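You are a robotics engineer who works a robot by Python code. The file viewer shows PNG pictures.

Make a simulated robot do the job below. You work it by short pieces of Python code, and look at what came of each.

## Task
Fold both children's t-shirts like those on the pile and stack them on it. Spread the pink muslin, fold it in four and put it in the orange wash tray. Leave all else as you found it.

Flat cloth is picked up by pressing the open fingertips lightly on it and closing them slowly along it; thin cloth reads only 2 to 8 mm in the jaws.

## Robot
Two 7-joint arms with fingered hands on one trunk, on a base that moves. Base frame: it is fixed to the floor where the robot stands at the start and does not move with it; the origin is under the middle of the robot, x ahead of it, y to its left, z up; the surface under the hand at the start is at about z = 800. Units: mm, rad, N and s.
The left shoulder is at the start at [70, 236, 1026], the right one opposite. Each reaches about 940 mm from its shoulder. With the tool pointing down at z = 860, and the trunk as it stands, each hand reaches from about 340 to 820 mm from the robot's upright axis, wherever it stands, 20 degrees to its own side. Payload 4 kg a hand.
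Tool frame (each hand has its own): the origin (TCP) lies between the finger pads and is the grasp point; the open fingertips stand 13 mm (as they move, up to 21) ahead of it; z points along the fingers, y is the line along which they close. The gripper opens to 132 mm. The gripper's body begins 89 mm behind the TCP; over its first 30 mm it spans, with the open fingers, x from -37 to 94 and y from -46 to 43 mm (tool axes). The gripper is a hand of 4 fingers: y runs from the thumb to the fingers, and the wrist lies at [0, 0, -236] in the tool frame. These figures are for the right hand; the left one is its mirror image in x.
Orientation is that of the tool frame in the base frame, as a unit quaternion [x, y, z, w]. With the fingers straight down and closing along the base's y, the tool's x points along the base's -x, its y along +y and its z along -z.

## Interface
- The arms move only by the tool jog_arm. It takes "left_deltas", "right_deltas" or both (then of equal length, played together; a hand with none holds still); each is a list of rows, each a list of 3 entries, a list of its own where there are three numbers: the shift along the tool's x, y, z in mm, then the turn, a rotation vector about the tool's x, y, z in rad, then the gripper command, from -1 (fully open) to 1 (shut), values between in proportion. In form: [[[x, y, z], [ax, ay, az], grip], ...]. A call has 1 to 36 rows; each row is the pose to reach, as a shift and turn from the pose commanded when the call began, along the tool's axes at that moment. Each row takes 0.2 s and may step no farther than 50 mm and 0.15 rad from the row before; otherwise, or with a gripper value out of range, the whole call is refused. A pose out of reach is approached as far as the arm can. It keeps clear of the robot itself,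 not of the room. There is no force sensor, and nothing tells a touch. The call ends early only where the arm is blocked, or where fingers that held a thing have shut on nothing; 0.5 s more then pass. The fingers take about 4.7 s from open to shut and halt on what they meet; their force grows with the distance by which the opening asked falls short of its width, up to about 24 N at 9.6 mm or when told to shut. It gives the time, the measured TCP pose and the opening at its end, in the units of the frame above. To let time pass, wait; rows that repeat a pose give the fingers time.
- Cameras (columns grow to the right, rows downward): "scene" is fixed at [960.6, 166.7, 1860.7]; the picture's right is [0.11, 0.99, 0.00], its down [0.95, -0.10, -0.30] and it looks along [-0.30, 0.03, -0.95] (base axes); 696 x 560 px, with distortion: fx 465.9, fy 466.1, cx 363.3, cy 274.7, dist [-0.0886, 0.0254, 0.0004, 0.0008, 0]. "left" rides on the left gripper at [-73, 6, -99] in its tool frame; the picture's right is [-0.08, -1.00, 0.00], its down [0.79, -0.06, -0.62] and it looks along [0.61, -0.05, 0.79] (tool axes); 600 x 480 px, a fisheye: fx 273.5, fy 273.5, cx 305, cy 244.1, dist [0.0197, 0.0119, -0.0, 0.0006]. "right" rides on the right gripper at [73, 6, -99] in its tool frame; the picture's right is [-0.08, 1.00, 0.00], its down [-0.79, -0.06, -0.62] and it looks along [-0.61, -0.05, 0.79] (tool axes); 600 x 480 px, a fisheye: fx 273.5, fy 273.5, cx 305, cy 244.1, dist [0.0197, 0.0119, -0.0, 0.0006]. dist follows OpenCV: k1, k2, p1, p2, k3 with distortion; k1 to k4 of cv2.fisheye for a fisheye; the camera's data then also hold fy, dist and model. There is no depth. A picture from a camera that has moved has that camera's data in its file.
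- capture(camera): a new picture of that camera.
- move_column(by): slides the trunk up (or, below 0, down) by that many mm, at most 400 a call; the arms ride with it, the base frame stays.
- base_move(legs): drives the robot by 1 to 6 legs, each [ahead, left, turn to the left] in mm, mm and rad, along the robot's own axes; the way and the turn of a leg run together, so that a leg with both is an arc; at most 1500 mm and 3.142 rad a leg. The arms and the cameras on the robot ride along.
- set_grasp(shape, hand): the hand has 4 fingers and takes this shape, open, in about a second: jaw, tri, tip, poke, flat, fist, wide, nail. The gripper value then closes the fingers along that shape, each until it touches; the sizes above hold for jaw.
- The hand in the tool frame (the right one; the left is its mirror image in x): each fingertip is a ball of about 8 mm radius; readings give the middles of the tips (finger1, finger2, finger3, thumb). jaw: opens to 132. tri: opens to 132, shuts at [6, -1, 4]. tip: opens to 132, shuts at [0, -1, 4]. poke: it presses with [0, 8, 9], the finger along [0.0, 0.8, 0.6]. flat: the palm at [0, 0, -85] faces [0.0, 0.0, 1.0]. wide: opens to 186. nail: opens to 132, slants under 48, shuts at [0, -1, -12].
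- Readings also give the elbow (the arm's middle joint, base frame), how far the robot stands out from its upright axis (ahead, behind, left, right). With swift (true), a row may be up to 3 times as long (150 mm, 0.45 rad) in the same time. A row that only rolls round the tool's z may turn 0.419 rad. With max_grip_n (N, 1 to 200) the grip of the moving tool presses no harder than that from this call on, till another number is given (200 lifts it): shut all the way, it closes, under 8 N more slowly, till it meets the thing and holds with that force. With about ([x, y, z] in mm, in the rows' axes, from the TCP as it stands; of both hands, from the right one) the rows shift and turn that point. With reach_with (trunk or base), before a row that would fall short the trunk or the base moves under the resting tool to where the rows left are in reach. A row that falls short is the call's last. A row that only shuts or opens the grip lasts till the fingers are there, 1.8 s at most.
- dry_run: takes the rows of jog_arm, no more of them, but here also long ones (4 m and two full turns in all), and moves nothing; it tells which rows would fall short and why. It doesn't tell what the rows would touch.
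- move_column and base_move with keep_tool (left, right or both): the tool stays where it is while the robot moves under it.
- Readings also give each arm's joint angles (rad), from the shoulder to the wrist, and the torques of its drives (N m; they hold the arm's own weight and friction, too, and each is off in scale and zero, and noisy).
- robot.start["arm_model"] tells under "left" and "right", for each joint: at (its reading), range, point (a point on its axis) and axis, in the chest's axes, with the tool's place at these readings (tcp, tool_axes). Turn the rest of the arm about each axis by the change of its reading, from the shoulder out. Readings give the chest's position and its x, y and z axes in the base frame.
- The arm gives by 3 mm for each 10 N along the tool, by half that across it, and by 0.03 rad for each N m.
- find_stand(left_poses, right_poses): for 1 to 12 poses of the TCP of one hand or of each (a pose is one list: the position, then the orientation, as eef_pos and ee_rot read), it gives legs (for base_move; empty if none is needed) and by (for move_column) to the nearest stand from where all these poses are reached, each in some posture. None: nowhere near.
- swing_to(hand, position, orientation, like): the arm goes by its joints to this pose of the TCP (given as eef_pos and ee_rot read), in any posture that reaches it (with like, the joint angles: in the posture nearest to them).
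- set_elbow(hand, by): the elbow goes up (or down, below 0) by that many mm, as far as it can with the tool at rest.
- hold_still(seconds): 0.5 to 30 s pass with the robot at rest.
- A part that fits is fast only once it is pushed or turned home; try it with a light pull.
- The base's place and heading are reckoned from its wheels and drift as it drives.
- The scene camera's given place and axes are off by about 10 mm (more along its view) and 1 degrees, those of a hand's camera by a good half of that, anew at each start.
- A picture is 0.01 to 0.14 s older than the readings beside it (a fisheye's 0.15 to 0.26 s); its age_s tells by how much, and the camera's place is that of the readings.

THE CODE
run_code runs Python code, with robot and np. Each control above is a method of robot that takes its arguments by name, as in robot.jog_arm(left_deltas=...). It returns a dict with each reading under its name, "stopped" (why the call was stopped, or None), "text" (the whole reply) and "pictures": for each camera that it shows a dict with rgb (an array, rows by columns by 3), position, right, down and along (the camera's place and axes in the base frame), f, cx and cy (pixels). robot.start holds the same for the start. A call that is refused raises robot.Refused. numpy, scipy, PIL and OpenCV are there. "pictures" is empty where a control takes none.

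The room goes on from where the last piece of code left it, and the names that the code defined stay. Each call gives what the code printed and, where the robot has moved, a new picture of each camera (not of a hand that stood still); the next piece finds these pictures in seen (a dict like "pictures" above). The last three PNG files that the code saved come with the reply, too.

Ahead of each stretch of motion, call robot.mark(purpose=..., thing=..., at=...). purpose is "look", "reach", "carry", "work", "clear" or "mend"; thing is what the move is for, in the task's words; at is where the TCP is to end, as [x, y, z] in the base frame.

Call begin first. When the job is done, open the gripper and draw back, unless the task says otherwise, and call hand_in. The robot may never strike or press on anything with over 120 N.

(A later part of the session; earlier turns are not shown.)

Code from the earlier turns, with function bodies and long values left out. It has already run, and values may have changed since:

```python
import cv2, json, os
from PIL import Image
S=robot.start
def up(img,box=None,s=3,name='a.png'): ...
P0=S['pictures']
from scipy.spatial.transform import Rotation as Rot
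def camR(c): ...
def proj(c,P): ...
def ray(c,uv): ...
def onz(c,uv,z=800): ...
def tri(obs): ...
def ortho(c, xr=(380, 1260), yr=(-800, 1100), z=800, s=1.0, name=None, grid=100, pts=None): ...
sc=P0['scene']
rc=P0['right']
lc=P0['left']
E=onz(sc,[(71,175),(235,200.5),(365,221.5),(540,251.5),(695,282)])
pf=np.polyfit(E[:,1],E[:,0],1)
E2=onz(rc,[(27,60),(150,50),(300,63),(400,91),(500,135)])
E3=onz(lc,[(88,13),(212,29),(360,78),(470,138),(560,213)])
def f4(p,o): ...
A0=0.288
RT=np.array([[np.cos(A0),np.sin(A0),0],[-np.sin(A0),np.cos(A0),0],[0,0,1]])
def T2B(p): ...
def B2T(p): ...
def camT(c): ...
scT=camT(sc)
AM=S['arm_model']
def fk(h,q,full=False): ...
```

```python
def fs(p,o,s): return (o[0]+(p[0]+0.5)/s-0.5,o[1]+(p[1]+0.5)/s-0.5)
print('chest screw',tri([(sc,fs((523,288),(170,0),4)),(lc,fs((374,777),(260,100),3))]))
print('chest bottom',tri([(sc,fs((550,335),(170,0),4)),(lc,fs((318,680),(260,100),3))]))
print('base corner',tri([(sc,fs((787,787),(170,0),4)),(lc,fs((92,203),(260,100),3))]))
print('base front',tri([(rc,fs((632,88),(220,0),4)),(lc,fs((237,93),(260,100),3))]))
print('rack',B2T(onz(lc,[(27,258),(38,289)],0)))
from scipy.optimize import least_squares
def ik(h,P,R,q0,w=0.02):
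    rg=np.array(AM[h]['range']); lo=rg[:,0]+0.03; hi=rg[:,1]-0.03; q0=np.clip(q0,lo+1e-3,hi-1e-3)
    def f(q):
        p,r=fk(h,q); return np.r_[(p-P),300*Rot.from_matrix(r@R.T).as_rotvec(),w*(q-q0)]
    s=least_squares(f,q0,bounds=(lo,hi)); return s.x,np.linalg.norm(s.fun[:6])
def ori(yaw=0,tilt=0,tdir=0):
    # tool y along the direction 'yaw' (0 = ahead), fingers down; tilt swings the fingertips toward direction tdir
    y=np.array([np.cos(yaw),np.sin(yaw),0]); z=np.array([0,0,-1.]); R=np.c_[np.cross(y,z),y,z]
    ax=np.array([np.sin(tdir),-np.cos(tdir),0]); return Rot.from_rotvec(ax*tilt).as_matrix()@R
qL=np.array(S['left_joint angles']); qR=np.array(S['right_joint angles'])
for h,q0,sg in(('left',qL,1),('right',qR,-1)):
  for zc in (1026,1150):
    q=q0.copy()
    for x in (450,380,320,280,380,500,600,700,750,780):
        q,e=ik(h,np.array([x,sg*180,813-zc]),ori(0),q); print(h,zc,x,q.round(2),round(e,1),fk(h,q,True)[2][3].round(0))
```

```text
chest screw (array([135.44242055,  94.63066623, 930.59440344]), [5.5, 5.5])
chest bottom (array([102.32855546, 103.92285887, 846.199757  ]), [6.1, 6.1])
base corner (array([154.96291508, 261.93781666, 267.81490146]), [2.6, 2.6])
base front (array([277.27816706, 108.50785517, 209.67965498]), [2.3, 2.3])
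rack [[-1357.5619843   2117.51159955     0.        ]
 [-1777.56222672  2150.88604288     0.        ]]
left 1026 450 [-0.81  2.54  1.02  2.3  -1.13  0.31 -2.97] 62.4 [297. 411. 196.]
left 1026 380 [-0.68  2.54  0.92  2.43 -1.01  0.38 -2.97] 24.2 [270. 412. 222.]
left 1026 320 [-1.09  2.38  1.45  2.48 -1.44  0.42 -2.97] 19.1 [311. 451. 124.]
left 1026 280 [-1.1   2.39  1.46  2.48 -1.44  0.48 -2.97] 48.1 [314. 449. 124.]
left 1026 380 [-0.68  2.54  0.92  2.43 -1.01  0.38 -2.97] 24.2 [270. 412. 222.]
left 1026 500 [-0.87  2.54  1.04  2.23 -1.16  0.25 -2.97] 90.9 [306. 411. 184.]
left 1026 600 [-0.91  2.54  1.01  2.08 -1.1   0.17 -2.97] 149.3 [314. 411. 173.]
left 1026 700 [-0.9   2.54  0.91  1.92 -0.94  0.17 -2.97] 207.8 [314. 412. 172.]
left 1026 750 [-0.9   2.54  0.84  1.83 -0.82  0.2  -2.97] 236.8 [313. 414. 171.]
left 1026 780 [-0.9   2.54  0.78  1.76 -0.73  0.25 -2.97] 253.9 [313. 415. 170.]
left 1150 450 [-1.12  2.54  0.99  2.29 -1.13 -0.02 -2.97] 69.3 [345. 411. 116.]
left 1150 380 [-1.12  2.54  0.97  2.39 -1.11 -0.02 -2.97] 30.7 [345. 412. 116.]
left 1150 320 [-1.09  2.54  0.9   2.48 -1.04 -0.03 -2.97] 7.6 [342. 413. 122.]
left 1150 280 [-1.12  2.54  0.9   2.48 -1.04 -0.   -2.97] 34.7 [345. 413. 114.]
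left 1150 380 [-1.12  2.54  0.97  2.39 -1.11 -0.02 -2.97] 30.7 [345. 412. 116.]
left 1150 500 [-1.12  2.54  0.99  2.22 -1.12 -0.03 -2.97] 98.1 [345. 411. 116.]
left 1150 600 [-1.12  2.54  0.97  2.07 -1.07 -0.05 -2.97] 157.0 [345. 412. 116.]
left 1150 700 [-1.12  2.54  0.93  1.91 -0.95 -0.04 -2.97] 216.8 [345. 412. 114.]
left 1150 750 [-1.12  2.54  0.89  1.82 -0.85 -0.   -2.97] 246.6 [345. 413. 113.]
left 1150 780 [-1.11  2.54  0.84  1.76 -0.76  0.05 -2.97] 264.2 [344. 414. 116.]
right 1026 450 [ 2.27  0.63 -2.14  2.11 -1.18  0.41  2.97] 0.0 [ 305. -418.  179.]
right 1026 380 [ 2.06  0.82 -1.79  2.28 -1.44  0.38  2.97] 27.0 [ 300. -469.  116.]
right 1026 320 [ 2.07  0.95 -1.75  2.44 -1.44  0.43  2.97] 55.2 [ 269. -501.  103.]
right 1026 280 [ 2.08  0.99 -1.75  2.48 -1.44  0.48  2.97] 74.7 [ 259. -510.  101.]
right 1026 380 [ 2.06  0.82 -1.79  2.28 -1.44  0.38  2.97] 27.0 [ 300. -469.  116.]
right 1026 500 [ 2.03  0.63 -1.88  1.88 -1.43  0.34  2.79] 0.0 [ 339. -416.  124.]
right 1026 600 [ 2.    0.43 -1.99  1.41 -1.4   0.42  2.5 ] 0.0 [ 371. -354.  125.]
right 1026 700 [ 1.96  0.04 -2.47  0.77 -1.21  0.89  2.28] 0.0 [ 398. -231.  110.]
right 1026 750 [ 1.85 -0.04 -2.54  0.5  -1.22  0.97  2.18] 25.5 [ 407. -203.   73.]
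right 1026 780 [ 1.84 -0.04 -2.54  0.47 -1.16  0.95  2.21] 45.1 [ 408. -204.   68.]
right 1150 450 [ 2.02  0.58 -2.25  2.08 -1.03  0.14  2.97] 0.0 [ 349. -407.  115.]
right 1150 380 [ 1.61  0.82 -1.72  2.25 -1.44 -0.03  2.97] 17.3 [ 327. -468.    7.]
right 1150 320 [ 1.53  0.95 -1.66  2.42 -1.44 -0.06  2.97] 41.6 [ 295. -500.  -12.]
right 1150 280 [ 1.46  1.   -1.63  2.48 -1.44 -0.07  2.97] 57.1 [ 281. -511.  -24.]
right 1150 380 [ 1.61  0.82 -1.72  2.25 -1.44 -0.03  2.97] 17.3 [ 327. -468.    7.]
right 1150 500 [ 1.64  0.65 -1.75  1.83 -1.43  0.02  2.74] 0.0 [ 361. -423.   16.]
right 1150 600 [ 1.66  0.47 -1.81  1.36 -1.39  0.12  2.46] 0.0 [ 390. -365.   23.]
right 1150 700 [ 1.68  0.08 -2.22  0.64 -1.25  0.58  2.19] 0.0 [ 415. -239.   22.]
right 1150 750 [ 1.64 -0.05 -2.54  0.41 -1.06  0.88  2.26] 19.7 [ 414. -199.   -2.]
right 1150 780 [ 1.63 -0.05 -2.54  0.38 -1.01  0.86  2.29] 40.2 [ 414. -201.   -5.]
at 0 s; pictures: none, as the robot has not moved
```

```python
def scan(h,q0,zc,yaw,ys=(0,100,200,300),zs=(813,1000,1200),xs=(300,350,400,500,600,650,700,730,760)):
    sg=1 if h=='left' else -1
    for z in zs:
        s=''
        for y in ys:
            q,e=ik(h,np.array([500,sg*y,z-zc]),ori(yaw),q0); qq=q.copy(); r={}
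            for x in [x for x in xs if x>=500]:
                qq,e=ik(h,np.array([x,sg*y,z-zc]),ori(yaw),qq); r[x]=e
            qq=q.copy()
            for x in [x for x in xs if x<500][::-1]:
                qq,e=ik(h,np.array([x,sg*y,z-zc]),ori(yaw),qq); r[x]=e
            s+=' y%d:'%y+''.join('#' if r[x]<1.5 else '.' for x in xs)
        print(h,zc,z,s,q.round(1))
for zc in(900,1026,1150):
    print('left as is'); scan('left',np.array([-0.3,2.5,0.8,1.9,-1.3,0.9,-0.5]),zc,np.pi)
    print('elbow up'); scan('right',np.array([2.5,0.4,-2.2,1.8,-1.2,0.8,-0.4]),zc,np.pi)
for zc in(1150,1250,1350):
    print('elbow down'); scan('right',np.array([0.4,0.4,-0.3,1.5,0,-1.7,0]),zc,0)
```

```text
left as is
left 900 813  y0:......... y100:......... y200:.##...... y300:####..... [-0.5  2.5  0.6  1.8 -1.2  0.8 -0.7]
left 900 1000  y0:......... y100:......... y200:......... y300:......... [-0.2  2.5  0.7  1.6 -1.4  0.9 -0.9]
left 900 1200  y0:......... y100:......... y200:......... y300:......... [-0.   2.5  0.7  1.5 -1.4  1.  -0.9]
elbow up
right 900 813  y0:#####.... y100:######... y200:.#####... y300:.#####... [ 2.6  0.6 -2.5  1.8 -1.3  0.7 -0.7]
right 900 1000  y0:####..... y100:......... y200:......... y300:......... [ 2.9  0.4 -2.5  1.5 -1.4  1.  -0.9]
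right 900 1200  y0:......... y100:......... y200:......... y300:......... [ 2.9  0.3 -2.5  1.2 -1.4  1.1 -1. ]
left as is
left 1026 813  y0:......... y100:......... y200:.###..... y300:.####.... [-0.7  2.4  0.6  1.9 -1.1  0.5 -0.5]
left 1026 1000  y0:......... y100:......... y200:###...... y300:###...... [-0.5  2.5  0.7  1.7 -1.4  0.8 -0.8]
left 1026 1200  y0:......... y100:......... y200:......... y300:......... [-0.1  2.5  0.7  1.6 -1.4  1.  -0.9]
elbow up
right 1026 813  y0:######... y100:.######.. y200:.######.. y300:.######.. [ 2.4  0.7 -2.5  1.9 -1.1  0.5 -0.6]
right 1026 1000  y0:#####.... y100:#####.... y200:#####.... y300:..##..... [ 2.7  0.5 -2.5  1.7 -1.4  0.9 -0.8]
right 1026 1200  y0:......... y100:......... y200:......... y300:......... [ 2.9  0.4 -2.5  1.5 -1.4  1.1 -0.9]
left as is
left 1150 813  y0:......... y100:......... y200:.##...... y300:.###..... [-1.   2.4  0.6  1.9 -0.9  0.3 -0.5]
left 1150 1000  y0:......... y100:......... y200:.###..... y300:.###..... [-0.6  2.5  0.6  1.9 -1.2  0.6 -0.6]
left 1150 1200  y0:......... y100:......... y200:#........ y300:......... [-0.3  2.5  0.7  1.7 -1.4  0.9 -0.9]
elbow up
right 1150 813  y0:######... y100:#######.. y200:.######.. y300:.######.. [ 2.1  0.7 -2.5  1.9 -0.9  0.2 -0.5]
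right 1150 1000  y0:######... y100:######... y200:.#####... y300:.#####... [ 2.5  0.7 -2.5  1.9 -1.2  0.6 -0.6]
right 1150 1200  y0:####..... y100:####..... y200:..##..... y300:......... [ 2.8  0.4 -2.5  1.6 -1.4  1.  -0.9]
elbow down
right 1150 813  y0:.....##.. y100:......##. y200:......### y300:......### [ 0.2  0.   0.1  2.   0.  -2.  -0.1]
right 1150 1000  y0:.......#. y100:.......#. y200:.......## y300:.......## [ 0.3  0.   0.1  2.2  0.  -2.  -0.1]
right 1150 1200  y0:......... y100:......... y200:......... y300:......... [ 0.7  0.1  0.1  2.   0.  -2.  -0.1]
elbow down
right 1250 813  y0:...####.. y100:....####. y200:....####. y300:....####. [ 0.2  0.   0.1  1.8  0.  -2.  -0.1]
right 1250 1000  y0:......##. y100:.......## y200:........# y300:.......## [ 0.2  0.   0.1  2.1  0.  -2.  -0.1]
right 1250 1200  y0:......#.. y100:.......#. y200:.......#. y300:.......#. [ 0.4  0.1  0.1  2.2  0.  -2.  -0.1]
elbow down
right 1350 813  y0:######... y100:######... y200:#######.. y300:#######.. [ 0.1  0.   0.1  1.6  0.1 -1.8 -0.2]
right 1350 1000  y0:.....##.. y100:......##. y200:......### y300:......### [ 0.2  0.   0.1  2.   0.  -2.  -0.1]
right 1350 1200  y0:.......#. y100:.......#. y200:.......## y300:.......## [ 0.3  0.   0.1  2.2  0.  -2.  -0.1]
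at 0 s; pictures: none, as the robot has not moved
```

```python
RG=np.array(AM['left']['range'])
def margin(q): return np.min(np.minimum(q-RG[:,0],RG[:,1]-q))
def ikm(h,P,R,q0):
    mid=RG.mean(1); half=(RG[:,1]-RG[:,0])/2
    def f(q):
        p,r=fk(h,q); return np.r_[(p-P),300*Rot.from_matrix(r@R.T).as_rotvec(),1.5*((q-mid)/half)**3]
    s=least_squares(f,np.clip(q0,RG[:,0]+.03,RG[:,1]-.03),bounds=(RG[:,0]+.02,RG[:,1]-.02)); return s.x,np.linalg.norm(s.fun[:6])
qh=np.array([0.7,0.7,-0.7,1.6,-0.7,-1.4,0.7])
for zc in(1250,1320,1400):
  for yaw,j7 in((0,0.7),(np.pi,-2.4)):
    for z in(813,1000,1200):
        s=''
        for y in(0,150,300):
            s+=' y%d:'%y
            for x in(300,350,400,500,600,650,700,730):
                q0=qh.copy();q0[6]=j7
                q,e=ikm('right',np.array([x,-y,z-zc]),ori(yaw),q0); s+=(str(min(9,int(margin(q)*20))) if e<1.5 else '.')
        q,e=ikm('right',np.array([500,-150,z-zc]),ori(yaw),q0)
        print(zc,round(yaw,1),z,s,q.round(2))
```

```text
1250 0 813  y0:...0332. y150:....1376 y300:....1388 [ 0.19 -0.04 -0.19  1.81  0.   -1.99  0.2 ]
1250 0 1000  y0:......11 y150:.......0 y300:.......0 [ 0.21 -0.04 -0.19  2.1   0.   -1.99  0.2 ]
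1250 0 1200  y0:......0. y150:.......0 y300:.......0 [ 0.45 -0.09 -0.18  2.17  0.   -1.99  0.2 ]
1250 3.1 813  y0:...0232. y150:...71376 y300:25560385 [ 1.62  0.49 -2.05  1.72 -1.11 -0.02 -0.36]
1250 3.1 1000  y0:......21 y150:.......4 y300:.......3 [ 0.22 -0.04 -0.19  2.1   0.   -1.99 -2.95]
1250 3.1 1200  y0:........ y150:.......0 y300:.......0 [ 0.45 -0.09 -0.18  2.17  0.   -1.99 -2.95]
1320 0 813  y0:222433.. y150:3223577. y300:6223589. [ 0.19  0.05 -0.35  1.67  0.41 -1.86 -0.06]
1320 0 1000  y0:.....021 y150:......15 y300:......05 [ 0.19 -0.04 -0.19  2.01  0.   -1.99  0.2 ]
1320 0 1200  y0:........ y150:.......0 y300:.......0 [ 0.33 -0.06 -0.19  2.19  0.   -1.99  0.2 ]
1320 3.1 813  y0:222343.. y150:3227676. y300:6667766. [ 1.41  0.48 -1.97  1.57 -1.1  -0.14 -0.48]
1320 3.1 1000  y0:......21 y150:......06 y300:.13...06 [ 0.19 -0.04 -0.19  2.01 -0.   -1.99 -2.95]
1320 3.1 1200  y0:........ y150:.......0 y300:.......0 [ 0.33 -0.06 -0.19  2.19  0.   -1.99 -2.95]
1400 0 813  y0:77754... y150:776798.. y300:888799.. [ 0.15 -0.02 -0.27  1.47  0.34 -1.62 -0.07]
1400 0 1000  y0:....122. y150:.....167 y300:.....158 [ 0.19 -0.04 -0.19  1.88  0.   -1.99  0.2 ]
1400 0 1200  y0:.......1 y150:........ y300:........ [ 0.24 -0.05 -0.19  2.15  0.   -1.99  0.2 ]
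1400 3.1 813  y0:66654... y150:777788.. y300:998877.. [ 1.16  0.44 -1.82  1.35 -1.07 -0.27 -0.69]
1400 3.1 1000  y0:....132. y150:.....166 y300:1445.066 [ 0.19 -0.04 -0.19  1.88 -0.   -1.99 -2.95]
1400 3.1 1200  y0:......21 y150:.......2 y300:.......2 [ 0.25 -0.05 -0.19  2.15 -0.   -1.99 -2.95]
at 0 s; pictures: none, as the robot has not moved
```

```python
qu=np.array([2.1,0.5,-2.2,1.7,-1.1,0.3,-0.5])
for zc in(1100,1200,1300,1400):
    for z in(813,1000,1150,1300):
        s=''
        for y in(-100,0,150,300):
            s+=' y%d:'%y
            for x in(300,350,400,500,600,650,700,730):
                q,e=ikm('right',np.array([x,-y,z-zc]),ori(np.pi),qu); s+=(str(min(9,int(margin(q)*20))) if e<1.5 else '.')
        q,e=ikm('right',np.array([500,-150,z-zc]),ori(np.pi),qu)
        print(zc,z,s,q.round(2))
# deviation of a joint-linear swing of the left arm
def dev(h,qa,qb):
    Pa=fk(h,qa)[0];Pb=fk(h,qb)[0]; out=[]
    for t in np.linspace(0,1,11):
        P=fk(h,qa+(qb-qa)*t)[0]; d=Pb-Pa; k=np.clip((P-Pa)@d/(d@d),0,1); out.append(np.r_[P,np.linalg.norm(P-Pa-k*d)])
    return np.array(out).round(0)
qb,e=ikm('left',np.array([450,236,-200]),ori(np.pi),qu); print(qb,e); print(dev('left',qL,qb))
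print(robot.find_stand.__doc__, robot.swing_to.__doc__)
```

```text
1100 813  y-100:45541... y0:468764.. y150:.156653. y300:.134553. [ 2.04  0.49 -2.14  1.89 -1.13  0.29 -0.23]
1100 1000  y-100:7764.... y0:57774... y150:035541.. y300:.00210.. [ 2.48  0.42 -2.21  1.81 -1.19  0.75 -0.31]
1100 1150  y-100:2231.... y0:2233.... y150:0001.... y300:........ [ 2.79  0.16 -2.47  1.51 -1.22  1.22 -0.59]
1100 1300  y-100:..1..... y0:........ y150:........ y300:........ [ 2.93  0.06 -2.55  1.29 -1.45  1.38 -0.89]
1200 813  y-100:34540... y0:677764.. y150:1366664. y300:0345555. [ 1.77  0.5  -2.09  1.8  -1.12  0.07 -0.3 ]
1200 1000  y-100:66640... y0:368763.. y150:.146640. y300:.013430. [ 2.26  0.48 -2.16  1.89 -1.15  0.49 -0.23]
1200 1150  y-100:7763.... y0:77771... y150:24452... y300:..010... [ 2.59  0.36 -2.26  1.73 -1.21  0.88 -0.38]
1200 1300  y-100:0000.... y0:0000.... y150:........ y300:........ [ 2.81  0.05 -2.55  1.33 -1.45  1.34 -0.89]
1300 813  y-100:4454.... y0:677760.. y150:567766.. y300:5666660. [ 1.47  0.48 -2.    1.62 -1.1  -0.11 -0.44]
1300 1000  y-100:45541... y0:468764.. y150:.156663. y300:.134553. [ 2.    0.5  -2.13  1.88 -1.13  0.26 -0.23]
1300 1150  y-100:76640... y0:477761.. y150:.25553.. y300:.01331.. [ 2.37  0.45 -2.18  1.86 -1.17  0.62 -0.26]
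1300 1300  y-100:5552.... y0:5556.... y150:22340... y300:...0.... [ 2.69  0.28 -2.34  1.63 -1.23  1.03 -0.47]
1400 813  y-100:5553.... y0:66661... y150:777770.. y300:998873.. [ 1.16  0.44 -1.82  1.35 -1.07 -0.27 -0.69]
1400 1000  y-100:34540... y0:677763.. y150:1466663. y300:1445655. [ 1.73  0.5  -2.08  1.78 -1.12  0.05 -0.31]
1400 1150  y-100:55541... y0:368764.. y150:.146652. y300:.124442. [ 2.13  0.49 -2.15  1.9  -1.14  0.37 -0.22]
1400 1300  y-100:7764.... y0:57774... y150:035541.. y300:.00210.. [ 2.48  0.42 -2.21  1.81 -1.19  0.75 -0.31]
[ 2.3445862   0.7622312  -2.20361929  2.11400003 -1.24626883  0.43081891
 -0.32415221] 0.006548561422138448
[[ 421.  236.    1.    0.]
 [ 415.  334.   14.   99.]
 [ 398.  400.   -5.  166.]
 [ 390.  425.  -48.  193.]
 [ 398.  408.  -97.  175.]
 [ 416.  356. -136.  123.]
 [ 431.  289. -161.   55.]
 [ 436.  227. -178.   14.]
 [ 434.  190. -193.   48.]
 [ 437.  191. -204.   47.]
 [ 450.  236. -200.    0.]]
None None
at 0 s; pictures: none, as the robot has not moved
```

```python
best=[]
for x in(380,420,460):
  for y in(220,280,340):
    for z in(-30,-80):
      qb,e=ikm('left',np.array([x,y,z]),ori(np.pi),qu); d=dev('left',qL,qb)
      best.append((d[:,3].max(),x,y,z,round(e,1),round(margin(qb),2),d[:,2].min(),qb.round(2)))
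for b in sorted(best,key=lambda b:b[0]): print(b)
```

```text
(np.float64(103.0), 380, 340, -30, np.float64(26.9), np.float64(0.02), np.float64(-89.0), array([ 2.95,  0.77, -2.53,  2.03, -1.45,  0.84, -0.73]))
(np.float64(106.0), 420, 340, -30, np.float64(4.5), np.float64(0.02), np.float64(-90.0), array([ 2.93,  0.75, -2.55,  1.95, -1.45,  0.83, -0.79]))
(np.float64(119.0), 380, 340, -80, np.float64(3.9), np.float64(0.02), np.float64(-112.0), array([ 2.95,  0.91, -2.53,  2.16, -1.45,  0.73, -0.66]))
(np.float64(125.0), 420, 340, -80, np.float64(0.0), np.float64(0.02), np.float64(-118.0), array([ 2.83,  0.86, -2.48,  2.03, -1.45,  0.7 , -0.72]))
(np.float64(125.0), 460, 340, -30, np.float64(0.0), np.float64(0.02), np.float64(-103.0), array([ 2.82,  0.68, -2.55,  1.8 , -1.44,  0.83, -0.87]))
(np.float64(132.0), 380, 280, -30, np.float64(0.0), np.float64(0.02), np.float64(-61.0), array([ 2.93,  0.77, -2.36,  2.12, -1.44,  0.88, -0.55]))
(np.float64(140.0), 460, 340, -80, np.float64(0.0), np.float64(0.06), np.float64(-129.0), array([ 2.74,  0.78, -2.49,  1.89, -1.4 ,  0.71, -0.77]))
(np.float64(143.0), 420, 280, -30, np.float64(0.0), np.float64(0.07), np.float64(-71.0), array([ 2.86,  0.69, -2.4 ,  1.99, -1.4 ,  0.87, -0.61]))
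(np.float64(149.0), 380, 280, -80, np.float64(0.0), np.float64(0.04), np.float64(-96.0), array([ 2.8 ,  0.87, -2.28,  2.22, -1.43,  0.75, -0.44]))
(np.float64(159.0), 420, 280, -80, np.float64(0.0), np.float64(0.09), np.float64(-104.0), array([ 2.74,  0.79, -2.33,  2.09, -1.38,  0.73, -0.51]))
(np.float64(160.0), 460, 280, -30, np.float64(0.0), np.float64(0.11), np.float64(-83.0), array([ 2.79,  0.61, -2.44,  1.85, -1.36,  0.87, -0.67]))
(np.float64(167.0), 380, 220, -30, np.float64(0.0), np.float64(0.1), np.float64(-46.0), array([ 2.83,  0.69, -2.19,  2.14, -1.36,  0.91, -0.33]))
(np.float64(170.0), 380, 220, -80, np.float64(0.0), np.float64(0.13), np.float64(-87.0), array([ 2.7 ,  0.76, -2.14,  2.24, -1.33,  0.78, -0.23]))
(np.float64(171.0), 420, 220, -30, np.float64(0.0), np.float64(0.14), np.float64(-54.0), array([ 2.79,  0.61, -2.27,  2.01, -1.33,  0.89, -0.42]))
(np.float64(173.0), 460, 280, -80, np.float64(0.0), np.float64(0.12), np.float64(-114.0), array([ 2.68,  0.7 , -2.37,  1.94, -1.34,  0.73, -0.58]))
(np.float64(174.0), 420, 220, -80, np.float64(0.0), np.float64(0.16), np.float64(-94.0), array([ 2.67,  0.69, -2.21,  2.1 , -1.3 ,  0.76, -0.32]))
(np.float64(175.0), 460, 220, -30, np.float64(0.0), np.float64(0.17), np.float64(-66.0), array([ 2.74,  0.53, -2.33,  1.87, -1.3 ,  0.89, -0.5 ]))
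(np.float64(179.0), 460, 220, -80, np.float64(0.0), np.float64(0.19), np.float64(-101.0), array([ 2.62,  0.61, -2.26,  1.96, -1.28,  0.76, -0.41]))
at 0 s; pictures: none, as the robot has not moved
```

```python
ST=dict(S)
def upd(r):
    global ST
    ST={**ST,**{k:v for k,v in r.items() if k!='pictures'}}
    if r.get('stopped'): print('STOPPED:',r['stopped'])
    return r
def pose(h): return np.array(ST[h+'_eef_pos'],float),Rot.from_quat(ST[h+'_ee_rot']).as_matrix()
def show():
    for h in('left','right'):
        P,R=pose(h); print(h,'T',B2T(P).round(1),'w',ST[h+'_grip_width'],'q',np.round(ST[h+'_joint angles'],2),'z',B2T(R[:,2]).round(3),'y',B2T(R[:,1]).round(3))
    print('base',ST['robot x, y, heading'],'chest',ST['chest position'],'t',ST['time_s'])
qb,e=ikm('left',np.array([420,220,-80]),ori(np.pi),qu)
robot.mark(purpose='reach',thing='blue t-shirt',at=[423,220,950])
r=upd(robot.swing_to(hand='left',position=[423,220,950],orientation=Rot.from_matrix(ori(np.pi)).as_quat().tolist(),like=qb.tolist()))
print(r['text'])
```

```text
Traceback (most recent call last):
  File "code10", line 15, in <module>
    r=upd(robot.swing_to(hand='left',position=[423,220,950],orientation=Rot.from_matrix(ori(np.pi)).as_quat().tolist(),like=qb.tolist()))
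          ~~~~~~~~~~~~~~^^^^^^^^^^^^^^^^^^^^^^^^^^^^^^^^^^^^^^^^^^^^^^^^^^^^^^^^^^^^^^^^^^^^^^^^^^^^^^^^^^^^^^^^^^^^^^^^^^^^^^^^^^^^^^^^
Refused: it found no way there; nothing moved
at 0 s; pictures: scene
```

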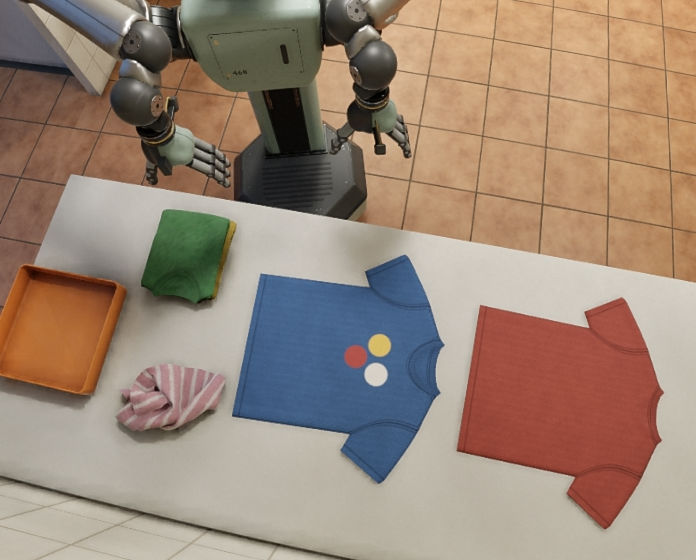

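```python
done=False
for x,y,z in[(440,280,-80),(420,280,-60),(460,330,-80),(430,300,-40)]:
    qb,e=ikm('left',np.array([x,y,z]),ori(np.pi),qu); tgt=[x+3,y,1026+z]
    robot.mark(purpose='reach',thing='blue t-shirt',at=tgt)
    try:
        r=upd(robot.swing_to(hand='left',position=tgt,orientation=Rot.from_matrix(ori(np.pi)).as_quat().tolist(),like=qb.tolist()))
        print(r['text']); done=True; break
    except robot.Refused as ex: print(x,y,z,ex)
```

```text
440 280 -80 it found no way there; nothing moved
420 280 -60 it found no way there; nothing moved
time_s: 7.5
left_eef_pos: [463.4, 330.3, 946.0]
left_ee_rot: [-0.706, 0.708, -0.002, -0.001]
left_grip_width: 131.7
left_shape: jaw
left_fingertips: [[-22.2, 73.4, 5.1], [0.0, 73.7, 4.6], [23.1, 73.7, 5.4], [0.1, -75.6, 3.7]]
left_joint angles: [2.77, 0.745, -2.515, 1.915, -1.349, 0.733, -0.726]
left_joint torques: [12.18, -8.5, 8.01, -6.23, -0.09, 0.14, -0.17]
left_elbow: [190.9, 458.0, 1266.0]
right_eef_pos: [463.9, -134.4, 1043.4]
right_ee_rot: [0.0, 1.0, 0.002, 0.002]
right_grip_width: 132.0
right_shape: jaw
right_fingertips: [[22.7, 74.0, 5.0], [0.0, 73.7, 4.8], [-22.9, 73.6, 5.3], [-0.2, -74.9, 4.6]]
right_joint angles: [2.756, 0.332, -2.231, 1.731, -1.288, 1.044, 1.169]
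right_joint torques: [13.27, 0.01, 4.59, -6.42, 0.08, 0.09, -0.03]
right_elbow: [214.9, -325.1, 1330.1]
trunk travel left (down, up): [-506.0, 434.0]
robot x, y, heading: [-2.9, 0.5, 0.001]
stands out: [550.0, 290.0, 540.0, 400.0]
chest position: [3.0, 1.0, 1025.5]
chest axes: [[1.0, 0.0, -0.0028], [0.0, 1.0, -0.0008], [0.0028, 0.0008, 1.0]]
at 8 s; pictures: scene, left
```

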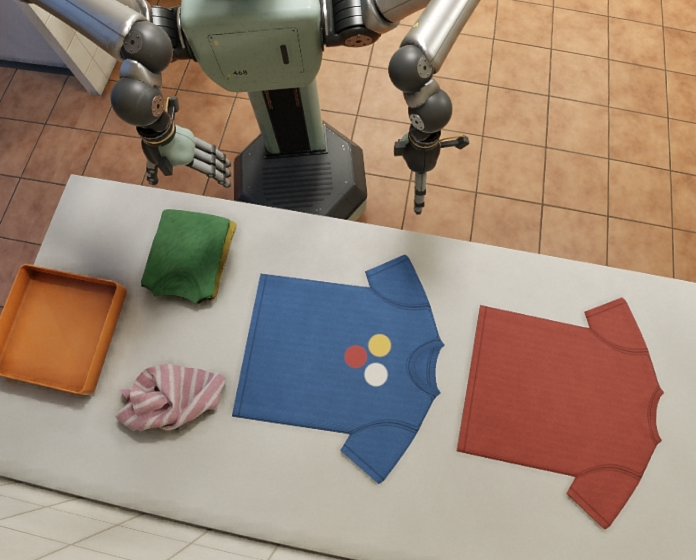

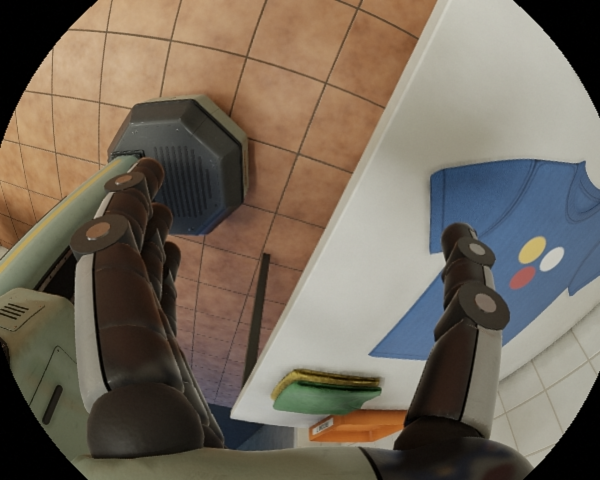

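```python
lc1=seen['left']; sc1=seen['scene']; 
ortho(camT(lc1),xr=(-100,900),yr=(-700,1100),z=0,s=0.7,name='a.png')
up(lc1['rgb'],(220,340,440,470),5,'b.png')
ortho(camT(lc1),xr=(400,1100),yr=(-100,700),z=803,s=1.5,name='c.png')
print(B2T(onz(lc1,[(266,254)],0)))
```

```text
[[ 458.70136109 -381.14861335    0.        ]]
at 8 s; pictures: a.png, b.png, c.png
```

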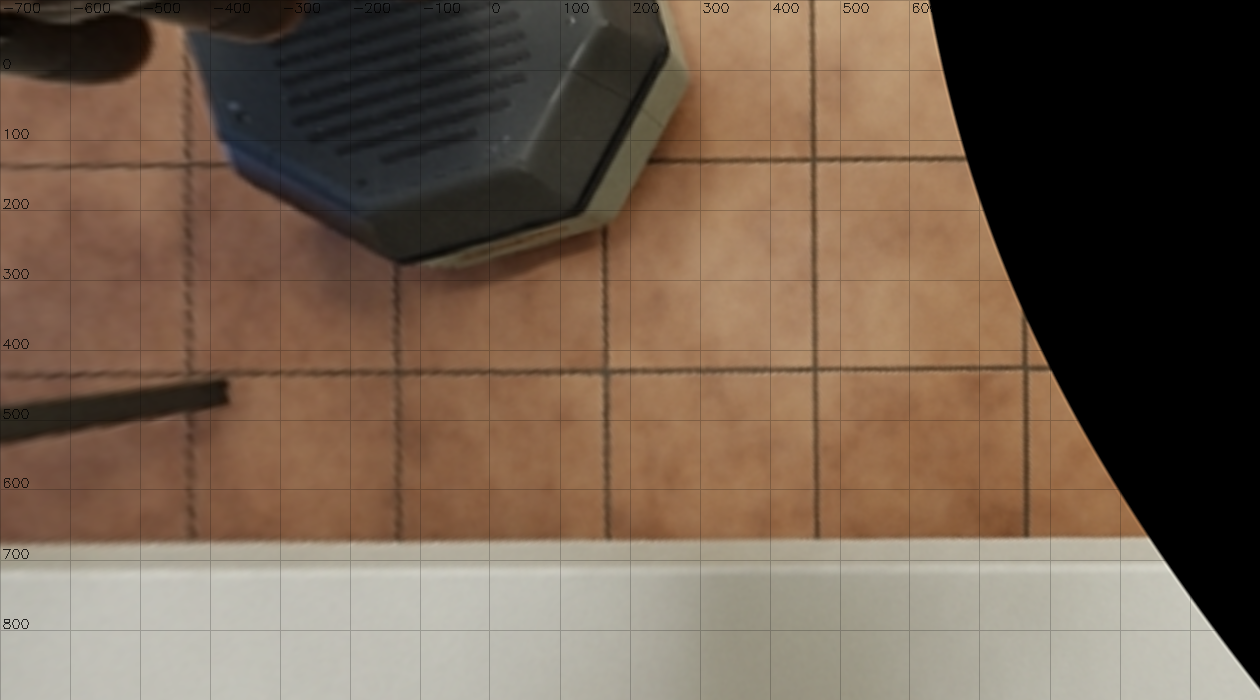

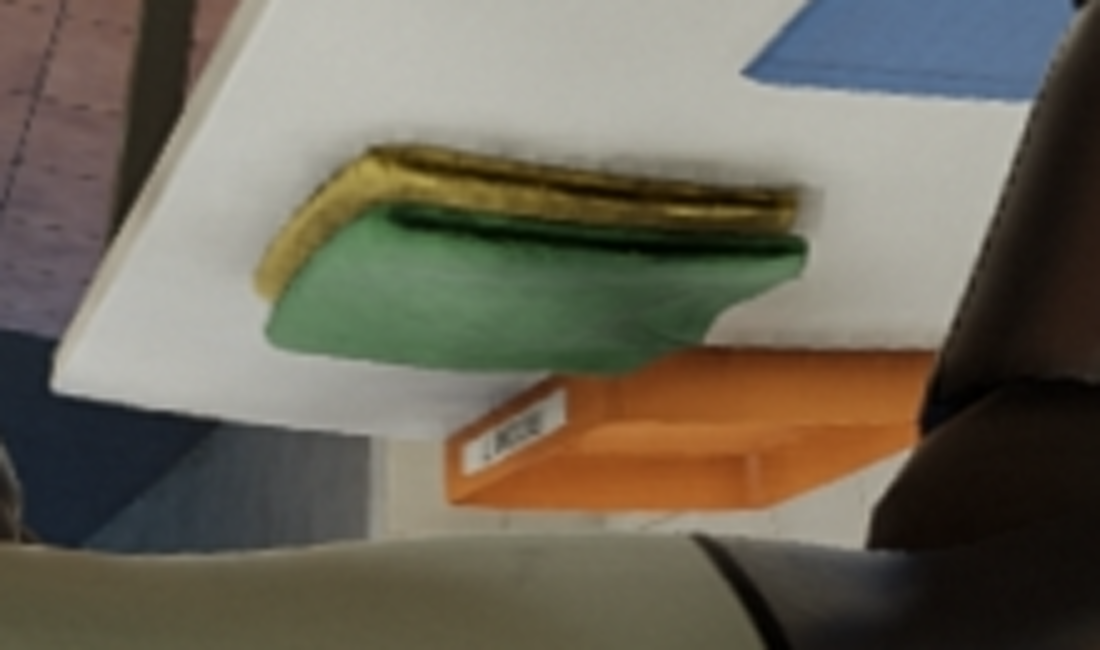

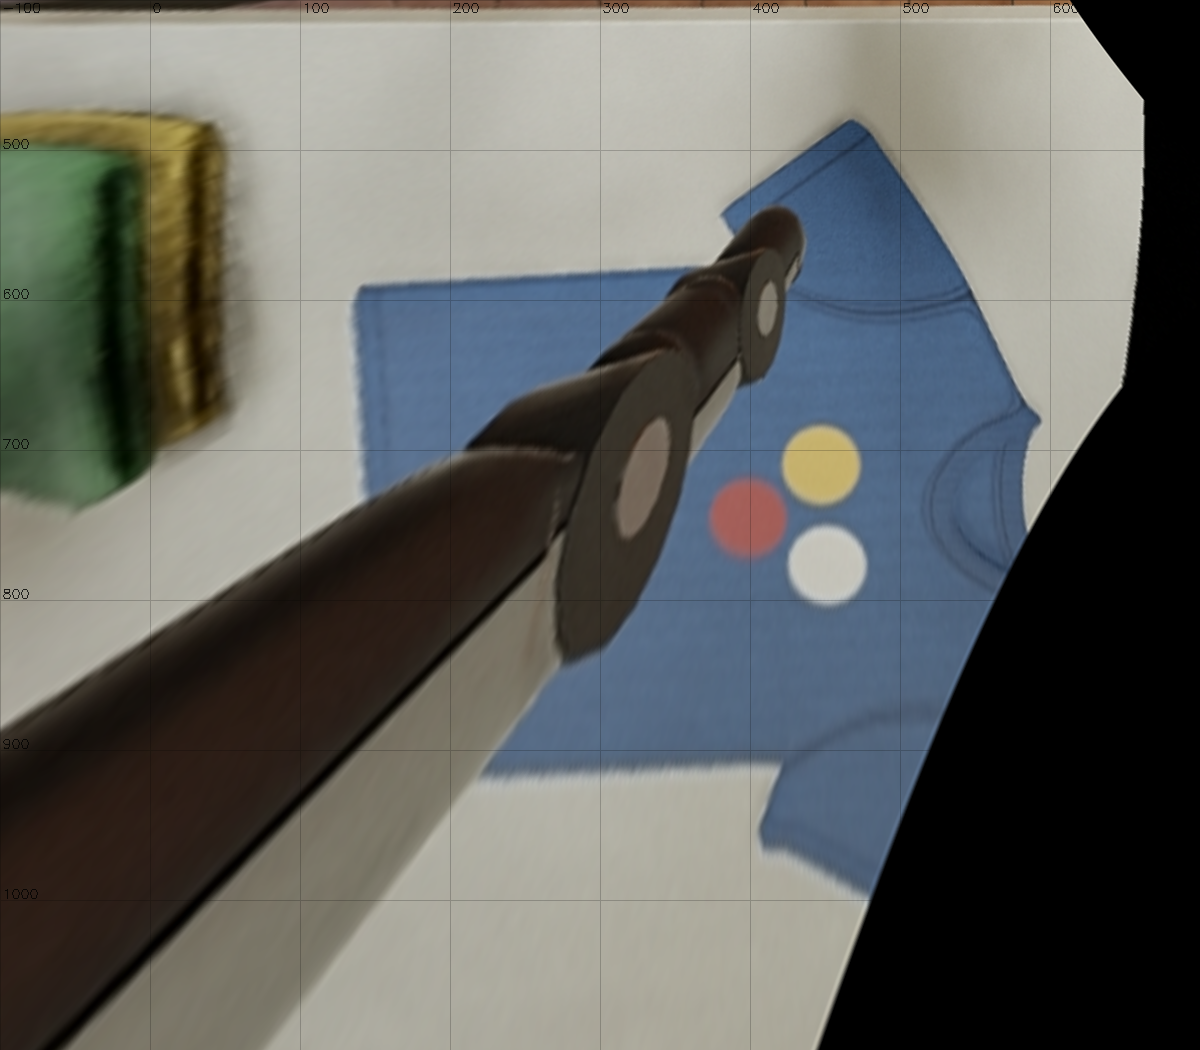

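```python
def leg_to(u,v,head=-A0):
    x,y,th=ST['robot x, y, heading']; D=T2B([u,v,0])[:2]-np.array([x,y])
    D=np.array([[np.cos(th),np.sin(th)],[-np.sin(th),np.cos(th)]])@D; t=head-th
    if abs(t)<1e-4: return [float(D[0]),float(D[1]),0.0]
    M=np.array([[np.sin(t)/t,-(1-np.cos(t))/t],[(1-np.cos(t))/t,np.sin(t)/t]]); a=np.linalg.solve(M,D)
    return [float(a[0]),float(a[1]),float(t)]
OBS=[]  # (state, pictures) kept for calibration
def snap(tag,cams=('scene','left','right')):
    d={}
    for c in cams:
        r=robot.capture(camera=c); d[c]=r['pictures'][c]
    upd(r); OBS.append((tag,dict(ST),d)); return d
OBS.append(('start',dict(S),P0)); OBS.append(('swing',dict(ST),{'scene':sc1,'left':lc1}))
robot.mark(purpose='reach',thing='blue t-shirt',at=T2B([653,675,946]).tolist())
r=upd(robot.move_column(by=205,keep_tool='both')); show()
lg=leg_to(190,350); print(lg)
r=upd(robot.base_move(legs=[lg])); show()
print(B2T(ST['robot x, y, heading'][:2]+[0]) if isinstance(ST['robot x, y, heading'],list) else B2T([*ST['robot x, y, heading'][:2],0]))
d=snap('stand1')
```

```text
left T [350.  447.9 944.5] w 131.7 q [ 2.37  0.87 -2.56  2.06 -1.06  0.28 -0.56] z [-0.002 -0.004 -1.   ] y [-0.958 -0.285  0.003]
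right T [ 482.8    2.8 1042.6] w 132.0 q [ 2.4   0.46 -2.22  2.06 -1.03  0.54  1.51] z [ 0.005  0.006 -1.   ] y [-0.282  0.959  0.004]
base [-2.9, 0.5, 0.001] chest [4.3, 0.9, 1228.3] t 11.0
[242.20269833790337, 320.0251559799251, -0.289]
left T [662.2 673.1 945.4] w 131.7 q [ 2.38  0.87 -2.56  2.06 -1.06  0.28 -0.56] z [-0.002 -0.003 -1.   ] y [-1.    -0.004  0.002]
right T [ 664.8  208.8 1043.4] w 132.0 q [ 2.4   0.46 -2.22  2.06 -1.03  0.54  1.51] z [ 0.003  0.005 -1.   ] y [-0.001  1.     0.005]
base [293.2, 270.9, -0.287] chest [293.4, 269.9, 1228.1] t 14.1
[204.17909799 343.0217864    0.        ]
at 14 s; pictures: scene, right, left
```

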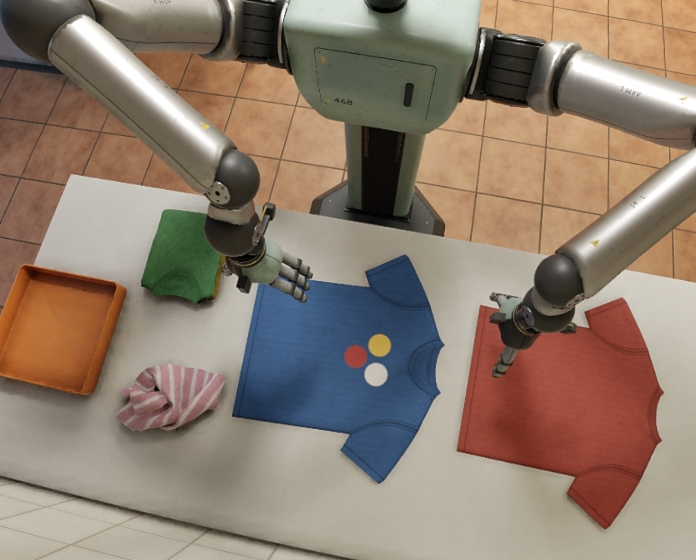

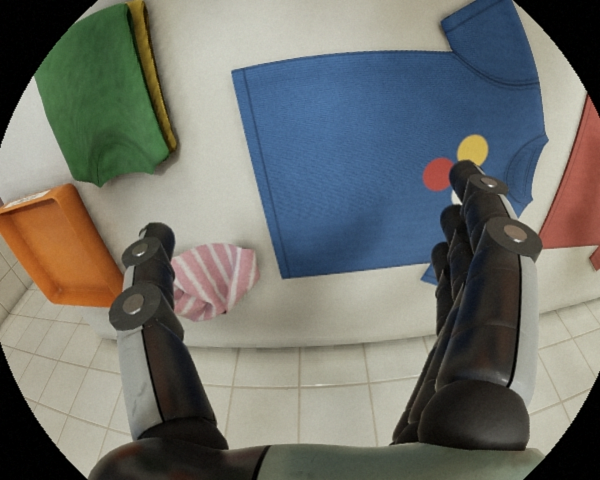

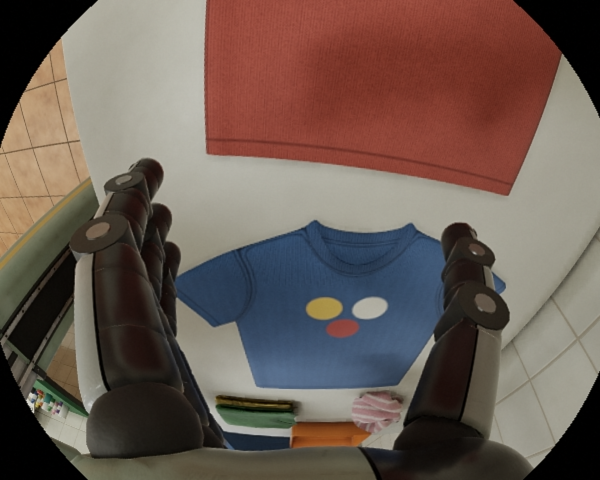

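```python
up(d['left']['rgb'],(160,200,460,440),4,'a.png')
ortho(camT(d['left']),xr=(400,1100),yr=(50,900),z=803,s=1.5,name='b.png')
ortho(camT(d['right']),xr=(400,1100),yr=(-200,700),z=803,s=1.5,name='c.png')
```

```text
at 14 s; pictures: a.png, b.png, c.png
```

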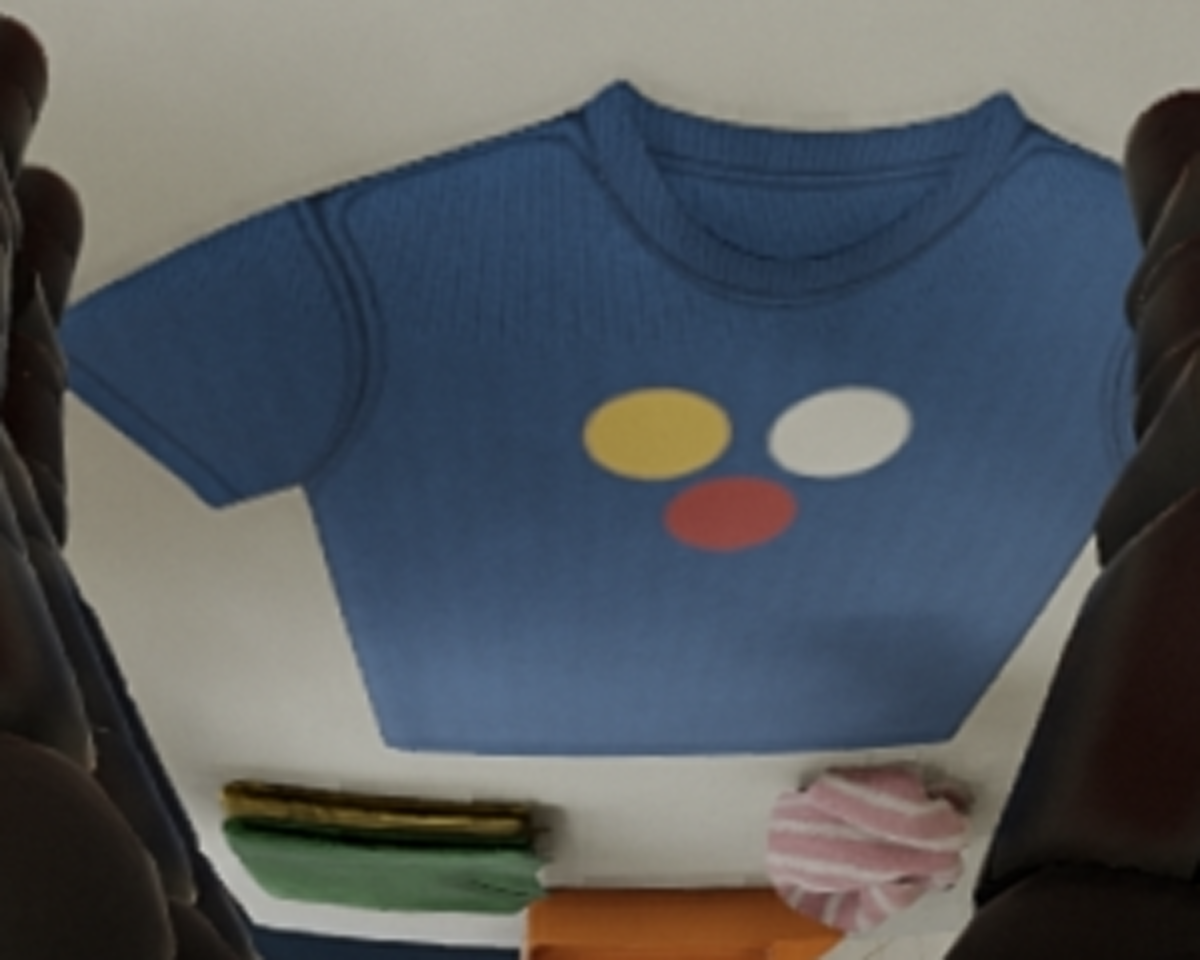

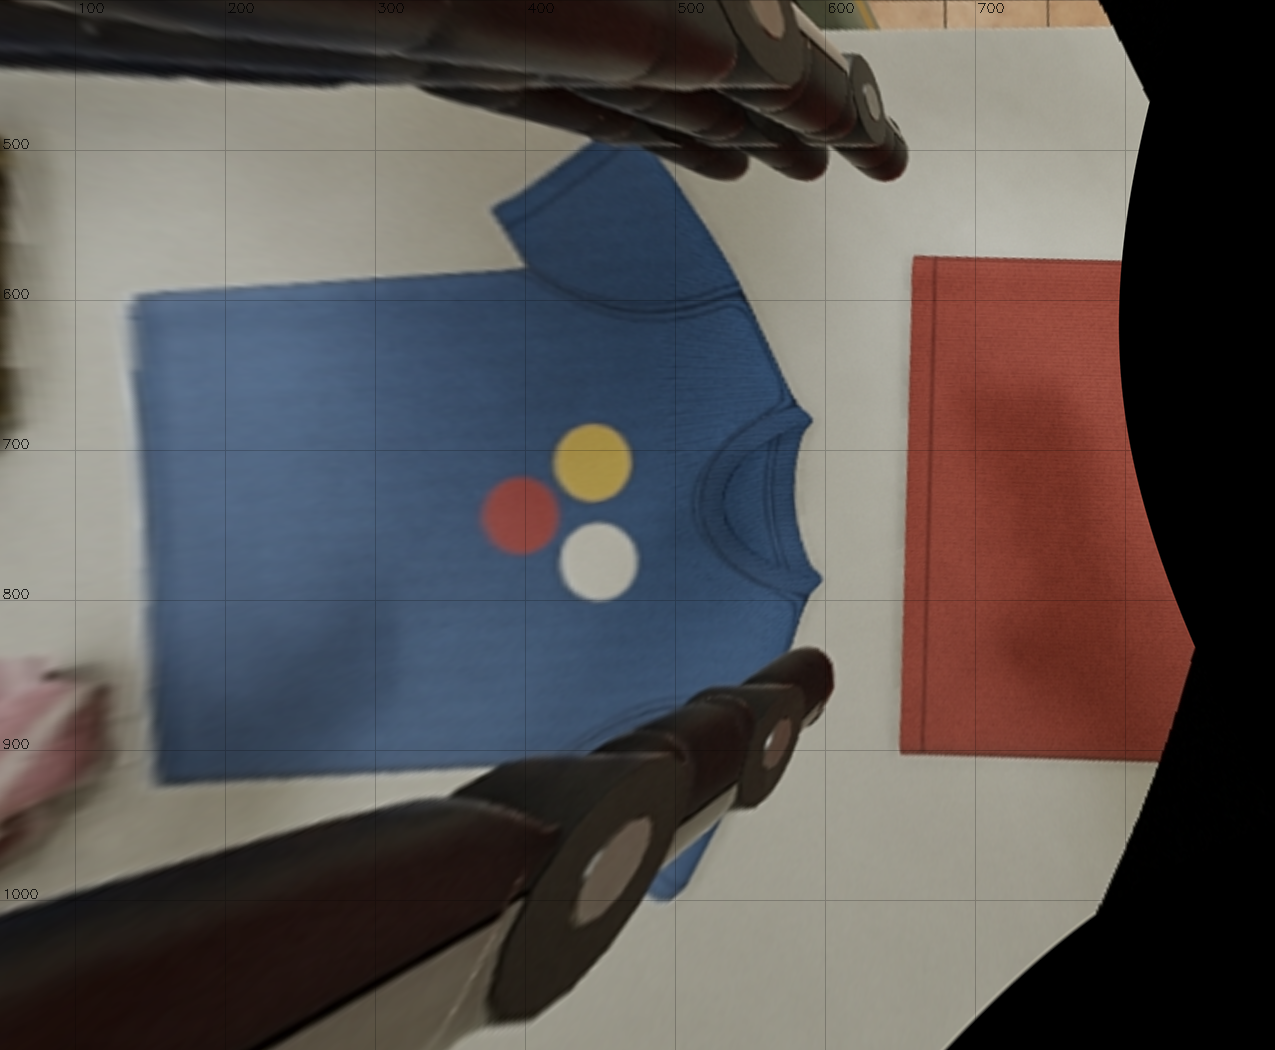

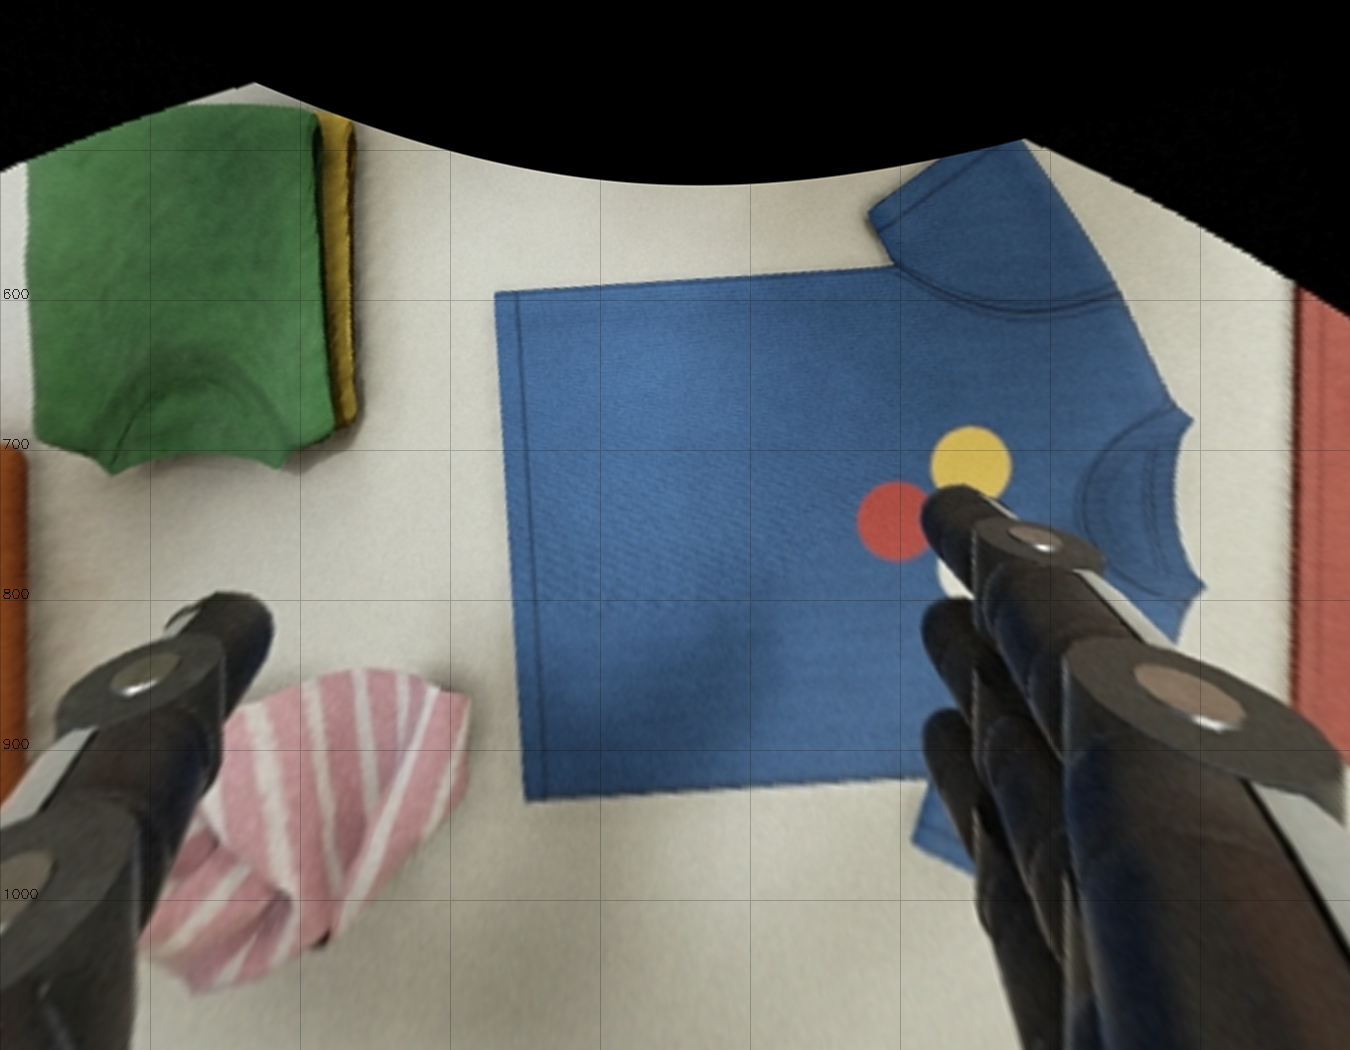

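```python
from scipy.spatial.transform import Slerp
from scipy.interpolate import CubicSpline, PchipInterpolator
CMD={}; WID={'left':132.,'right':132.}
def resync(hs=('left','right')):
    for h in hs:
        P,R=pose(h); CMD[h]=(B2T(P),RT.T@R)
resync()
def rows_for(h,poses):
    P0_,R0_=CMD[h]; out=[]
    for P,R,w in poses:
        out.append([(R0_.T@(np.array(P)-P0_)).round(3).tolist(),Rot.from_matrix(R0_.T@R).as_rotvec().round(5).tolist(),float(np.clip(1-w/66,-1,1))])
    return out
def jog(L=None,Rr=None,dry=False,quiet=False,**kw):
    a={}
    if L is not None: a['left_deltas']=rows_for('left',L)
    if Rr is not None: a['right_deltas']=rows_for('right',Rr)
    if dry:
        r=robot.dry_run(**a); print(r['text']); return r
    r=upd(robot.jog_arm(**a,**kw))
    for h,ps in(('left',L),('right',Rr)):
        if ps is None: continue
        CMD[h]=(np.array(ps[-1][0],float),ps[-1][1]); WID[h]=ps[-1][2]
        P,R=pose(h); dp=B2T(P)-CMD[h][0]; dr=Rot.from_matrix(RT.T@R@CMD[h][1].T).as_rotvec()
        if not quiet: print(h,B2T(P).round(1),'off',dp.round(1),dr.round(3),'w',ST[h+'_grip_width'],'q',np.round(ST[h+'_joint angles'],2),'tq',np.round(ST[h+'_joint torques'],1))
    return r
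def ease(t): return t*t*(3-2*t)
def path(h,wps,n,start=None,es=True,knots=None):
    """smooth path from the commanded pose through waypoints (P,R,w); n rows"""
    s0=start or (CMD[h][0],CMD[h][1],WID[h]); W=[s0]+list(wps)
    Ps=np.array([w[0] for w in W],float); Rs=Rot.from_matrix(np.array([w[1] for w in W])); ws=np.array([w[2] for w in W],float)
    if knots is None:
        dd=np.linalg.norm(np.diff(Ps,axis=0),axis=1)+120*(Rs[1:]*Rs[:-1].inv()).magnitude()+1e-3; k=np.r_[0,np.cumsum(dd)]/dd.sum()
    else: k=np.array(knots,float)
    fp=PchipInterpolator(k,Ps,axis=0); sl=Slerp(k,Rs); out=[]
    for i in range(1,n+1):
        t=i/n; t=min(1,max(0,0.35*t+0.65*ease(t))) if es else t; t=min(t,k[-1])
        out.append((fp(t),sl(t).as_matrix(),float(np.interp(t,k,ws))))
    return out
def tips(h): return np.array(ST[h+'_fingertips'])
HB=np.array([757,142.]); aB=0.048; esB=np.array([-np.sin(aB),np.cos(aB)]); ewB=np.array([np.cos(aB),np.sin(aB)])
def blue(w,s,z): return np.r_[HB+ewB*w+esB*s,z]
RB=ori(np.pi+aB)
gL=blue(-88,385,835); gR=blue(-88,32,835); print(gL,gR)
L=path('left',[(gL+[0,15,45],RB,72),(gL,RB,60)],16); Rr=path('right',[(gR+[0,5,50],RB,72),(gR,RB,60)],16)
jog(L,Rr,dry=True)
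```

```text
[650.62845204 522.33418698 835.        ] [667.56594629 169.74076491 835.        ]
every row is in reach
left fingertips at the last pose, as now bent (base frame): [[706.0, 356.0, 830.0], [701.0, 333.0, 830.0], [695.0, 311.0, 830.0], [847.0, 298.0, 831.0]]
right fingertips at the last pose, as now bent (base frame): [[610.0, -33.0, 830.0], [616.0, -10.0, 830.0], [621.0, 12.0, 830.0], [760.0, -45.0, 832.0]]
at 14 s; pictures: scene
```

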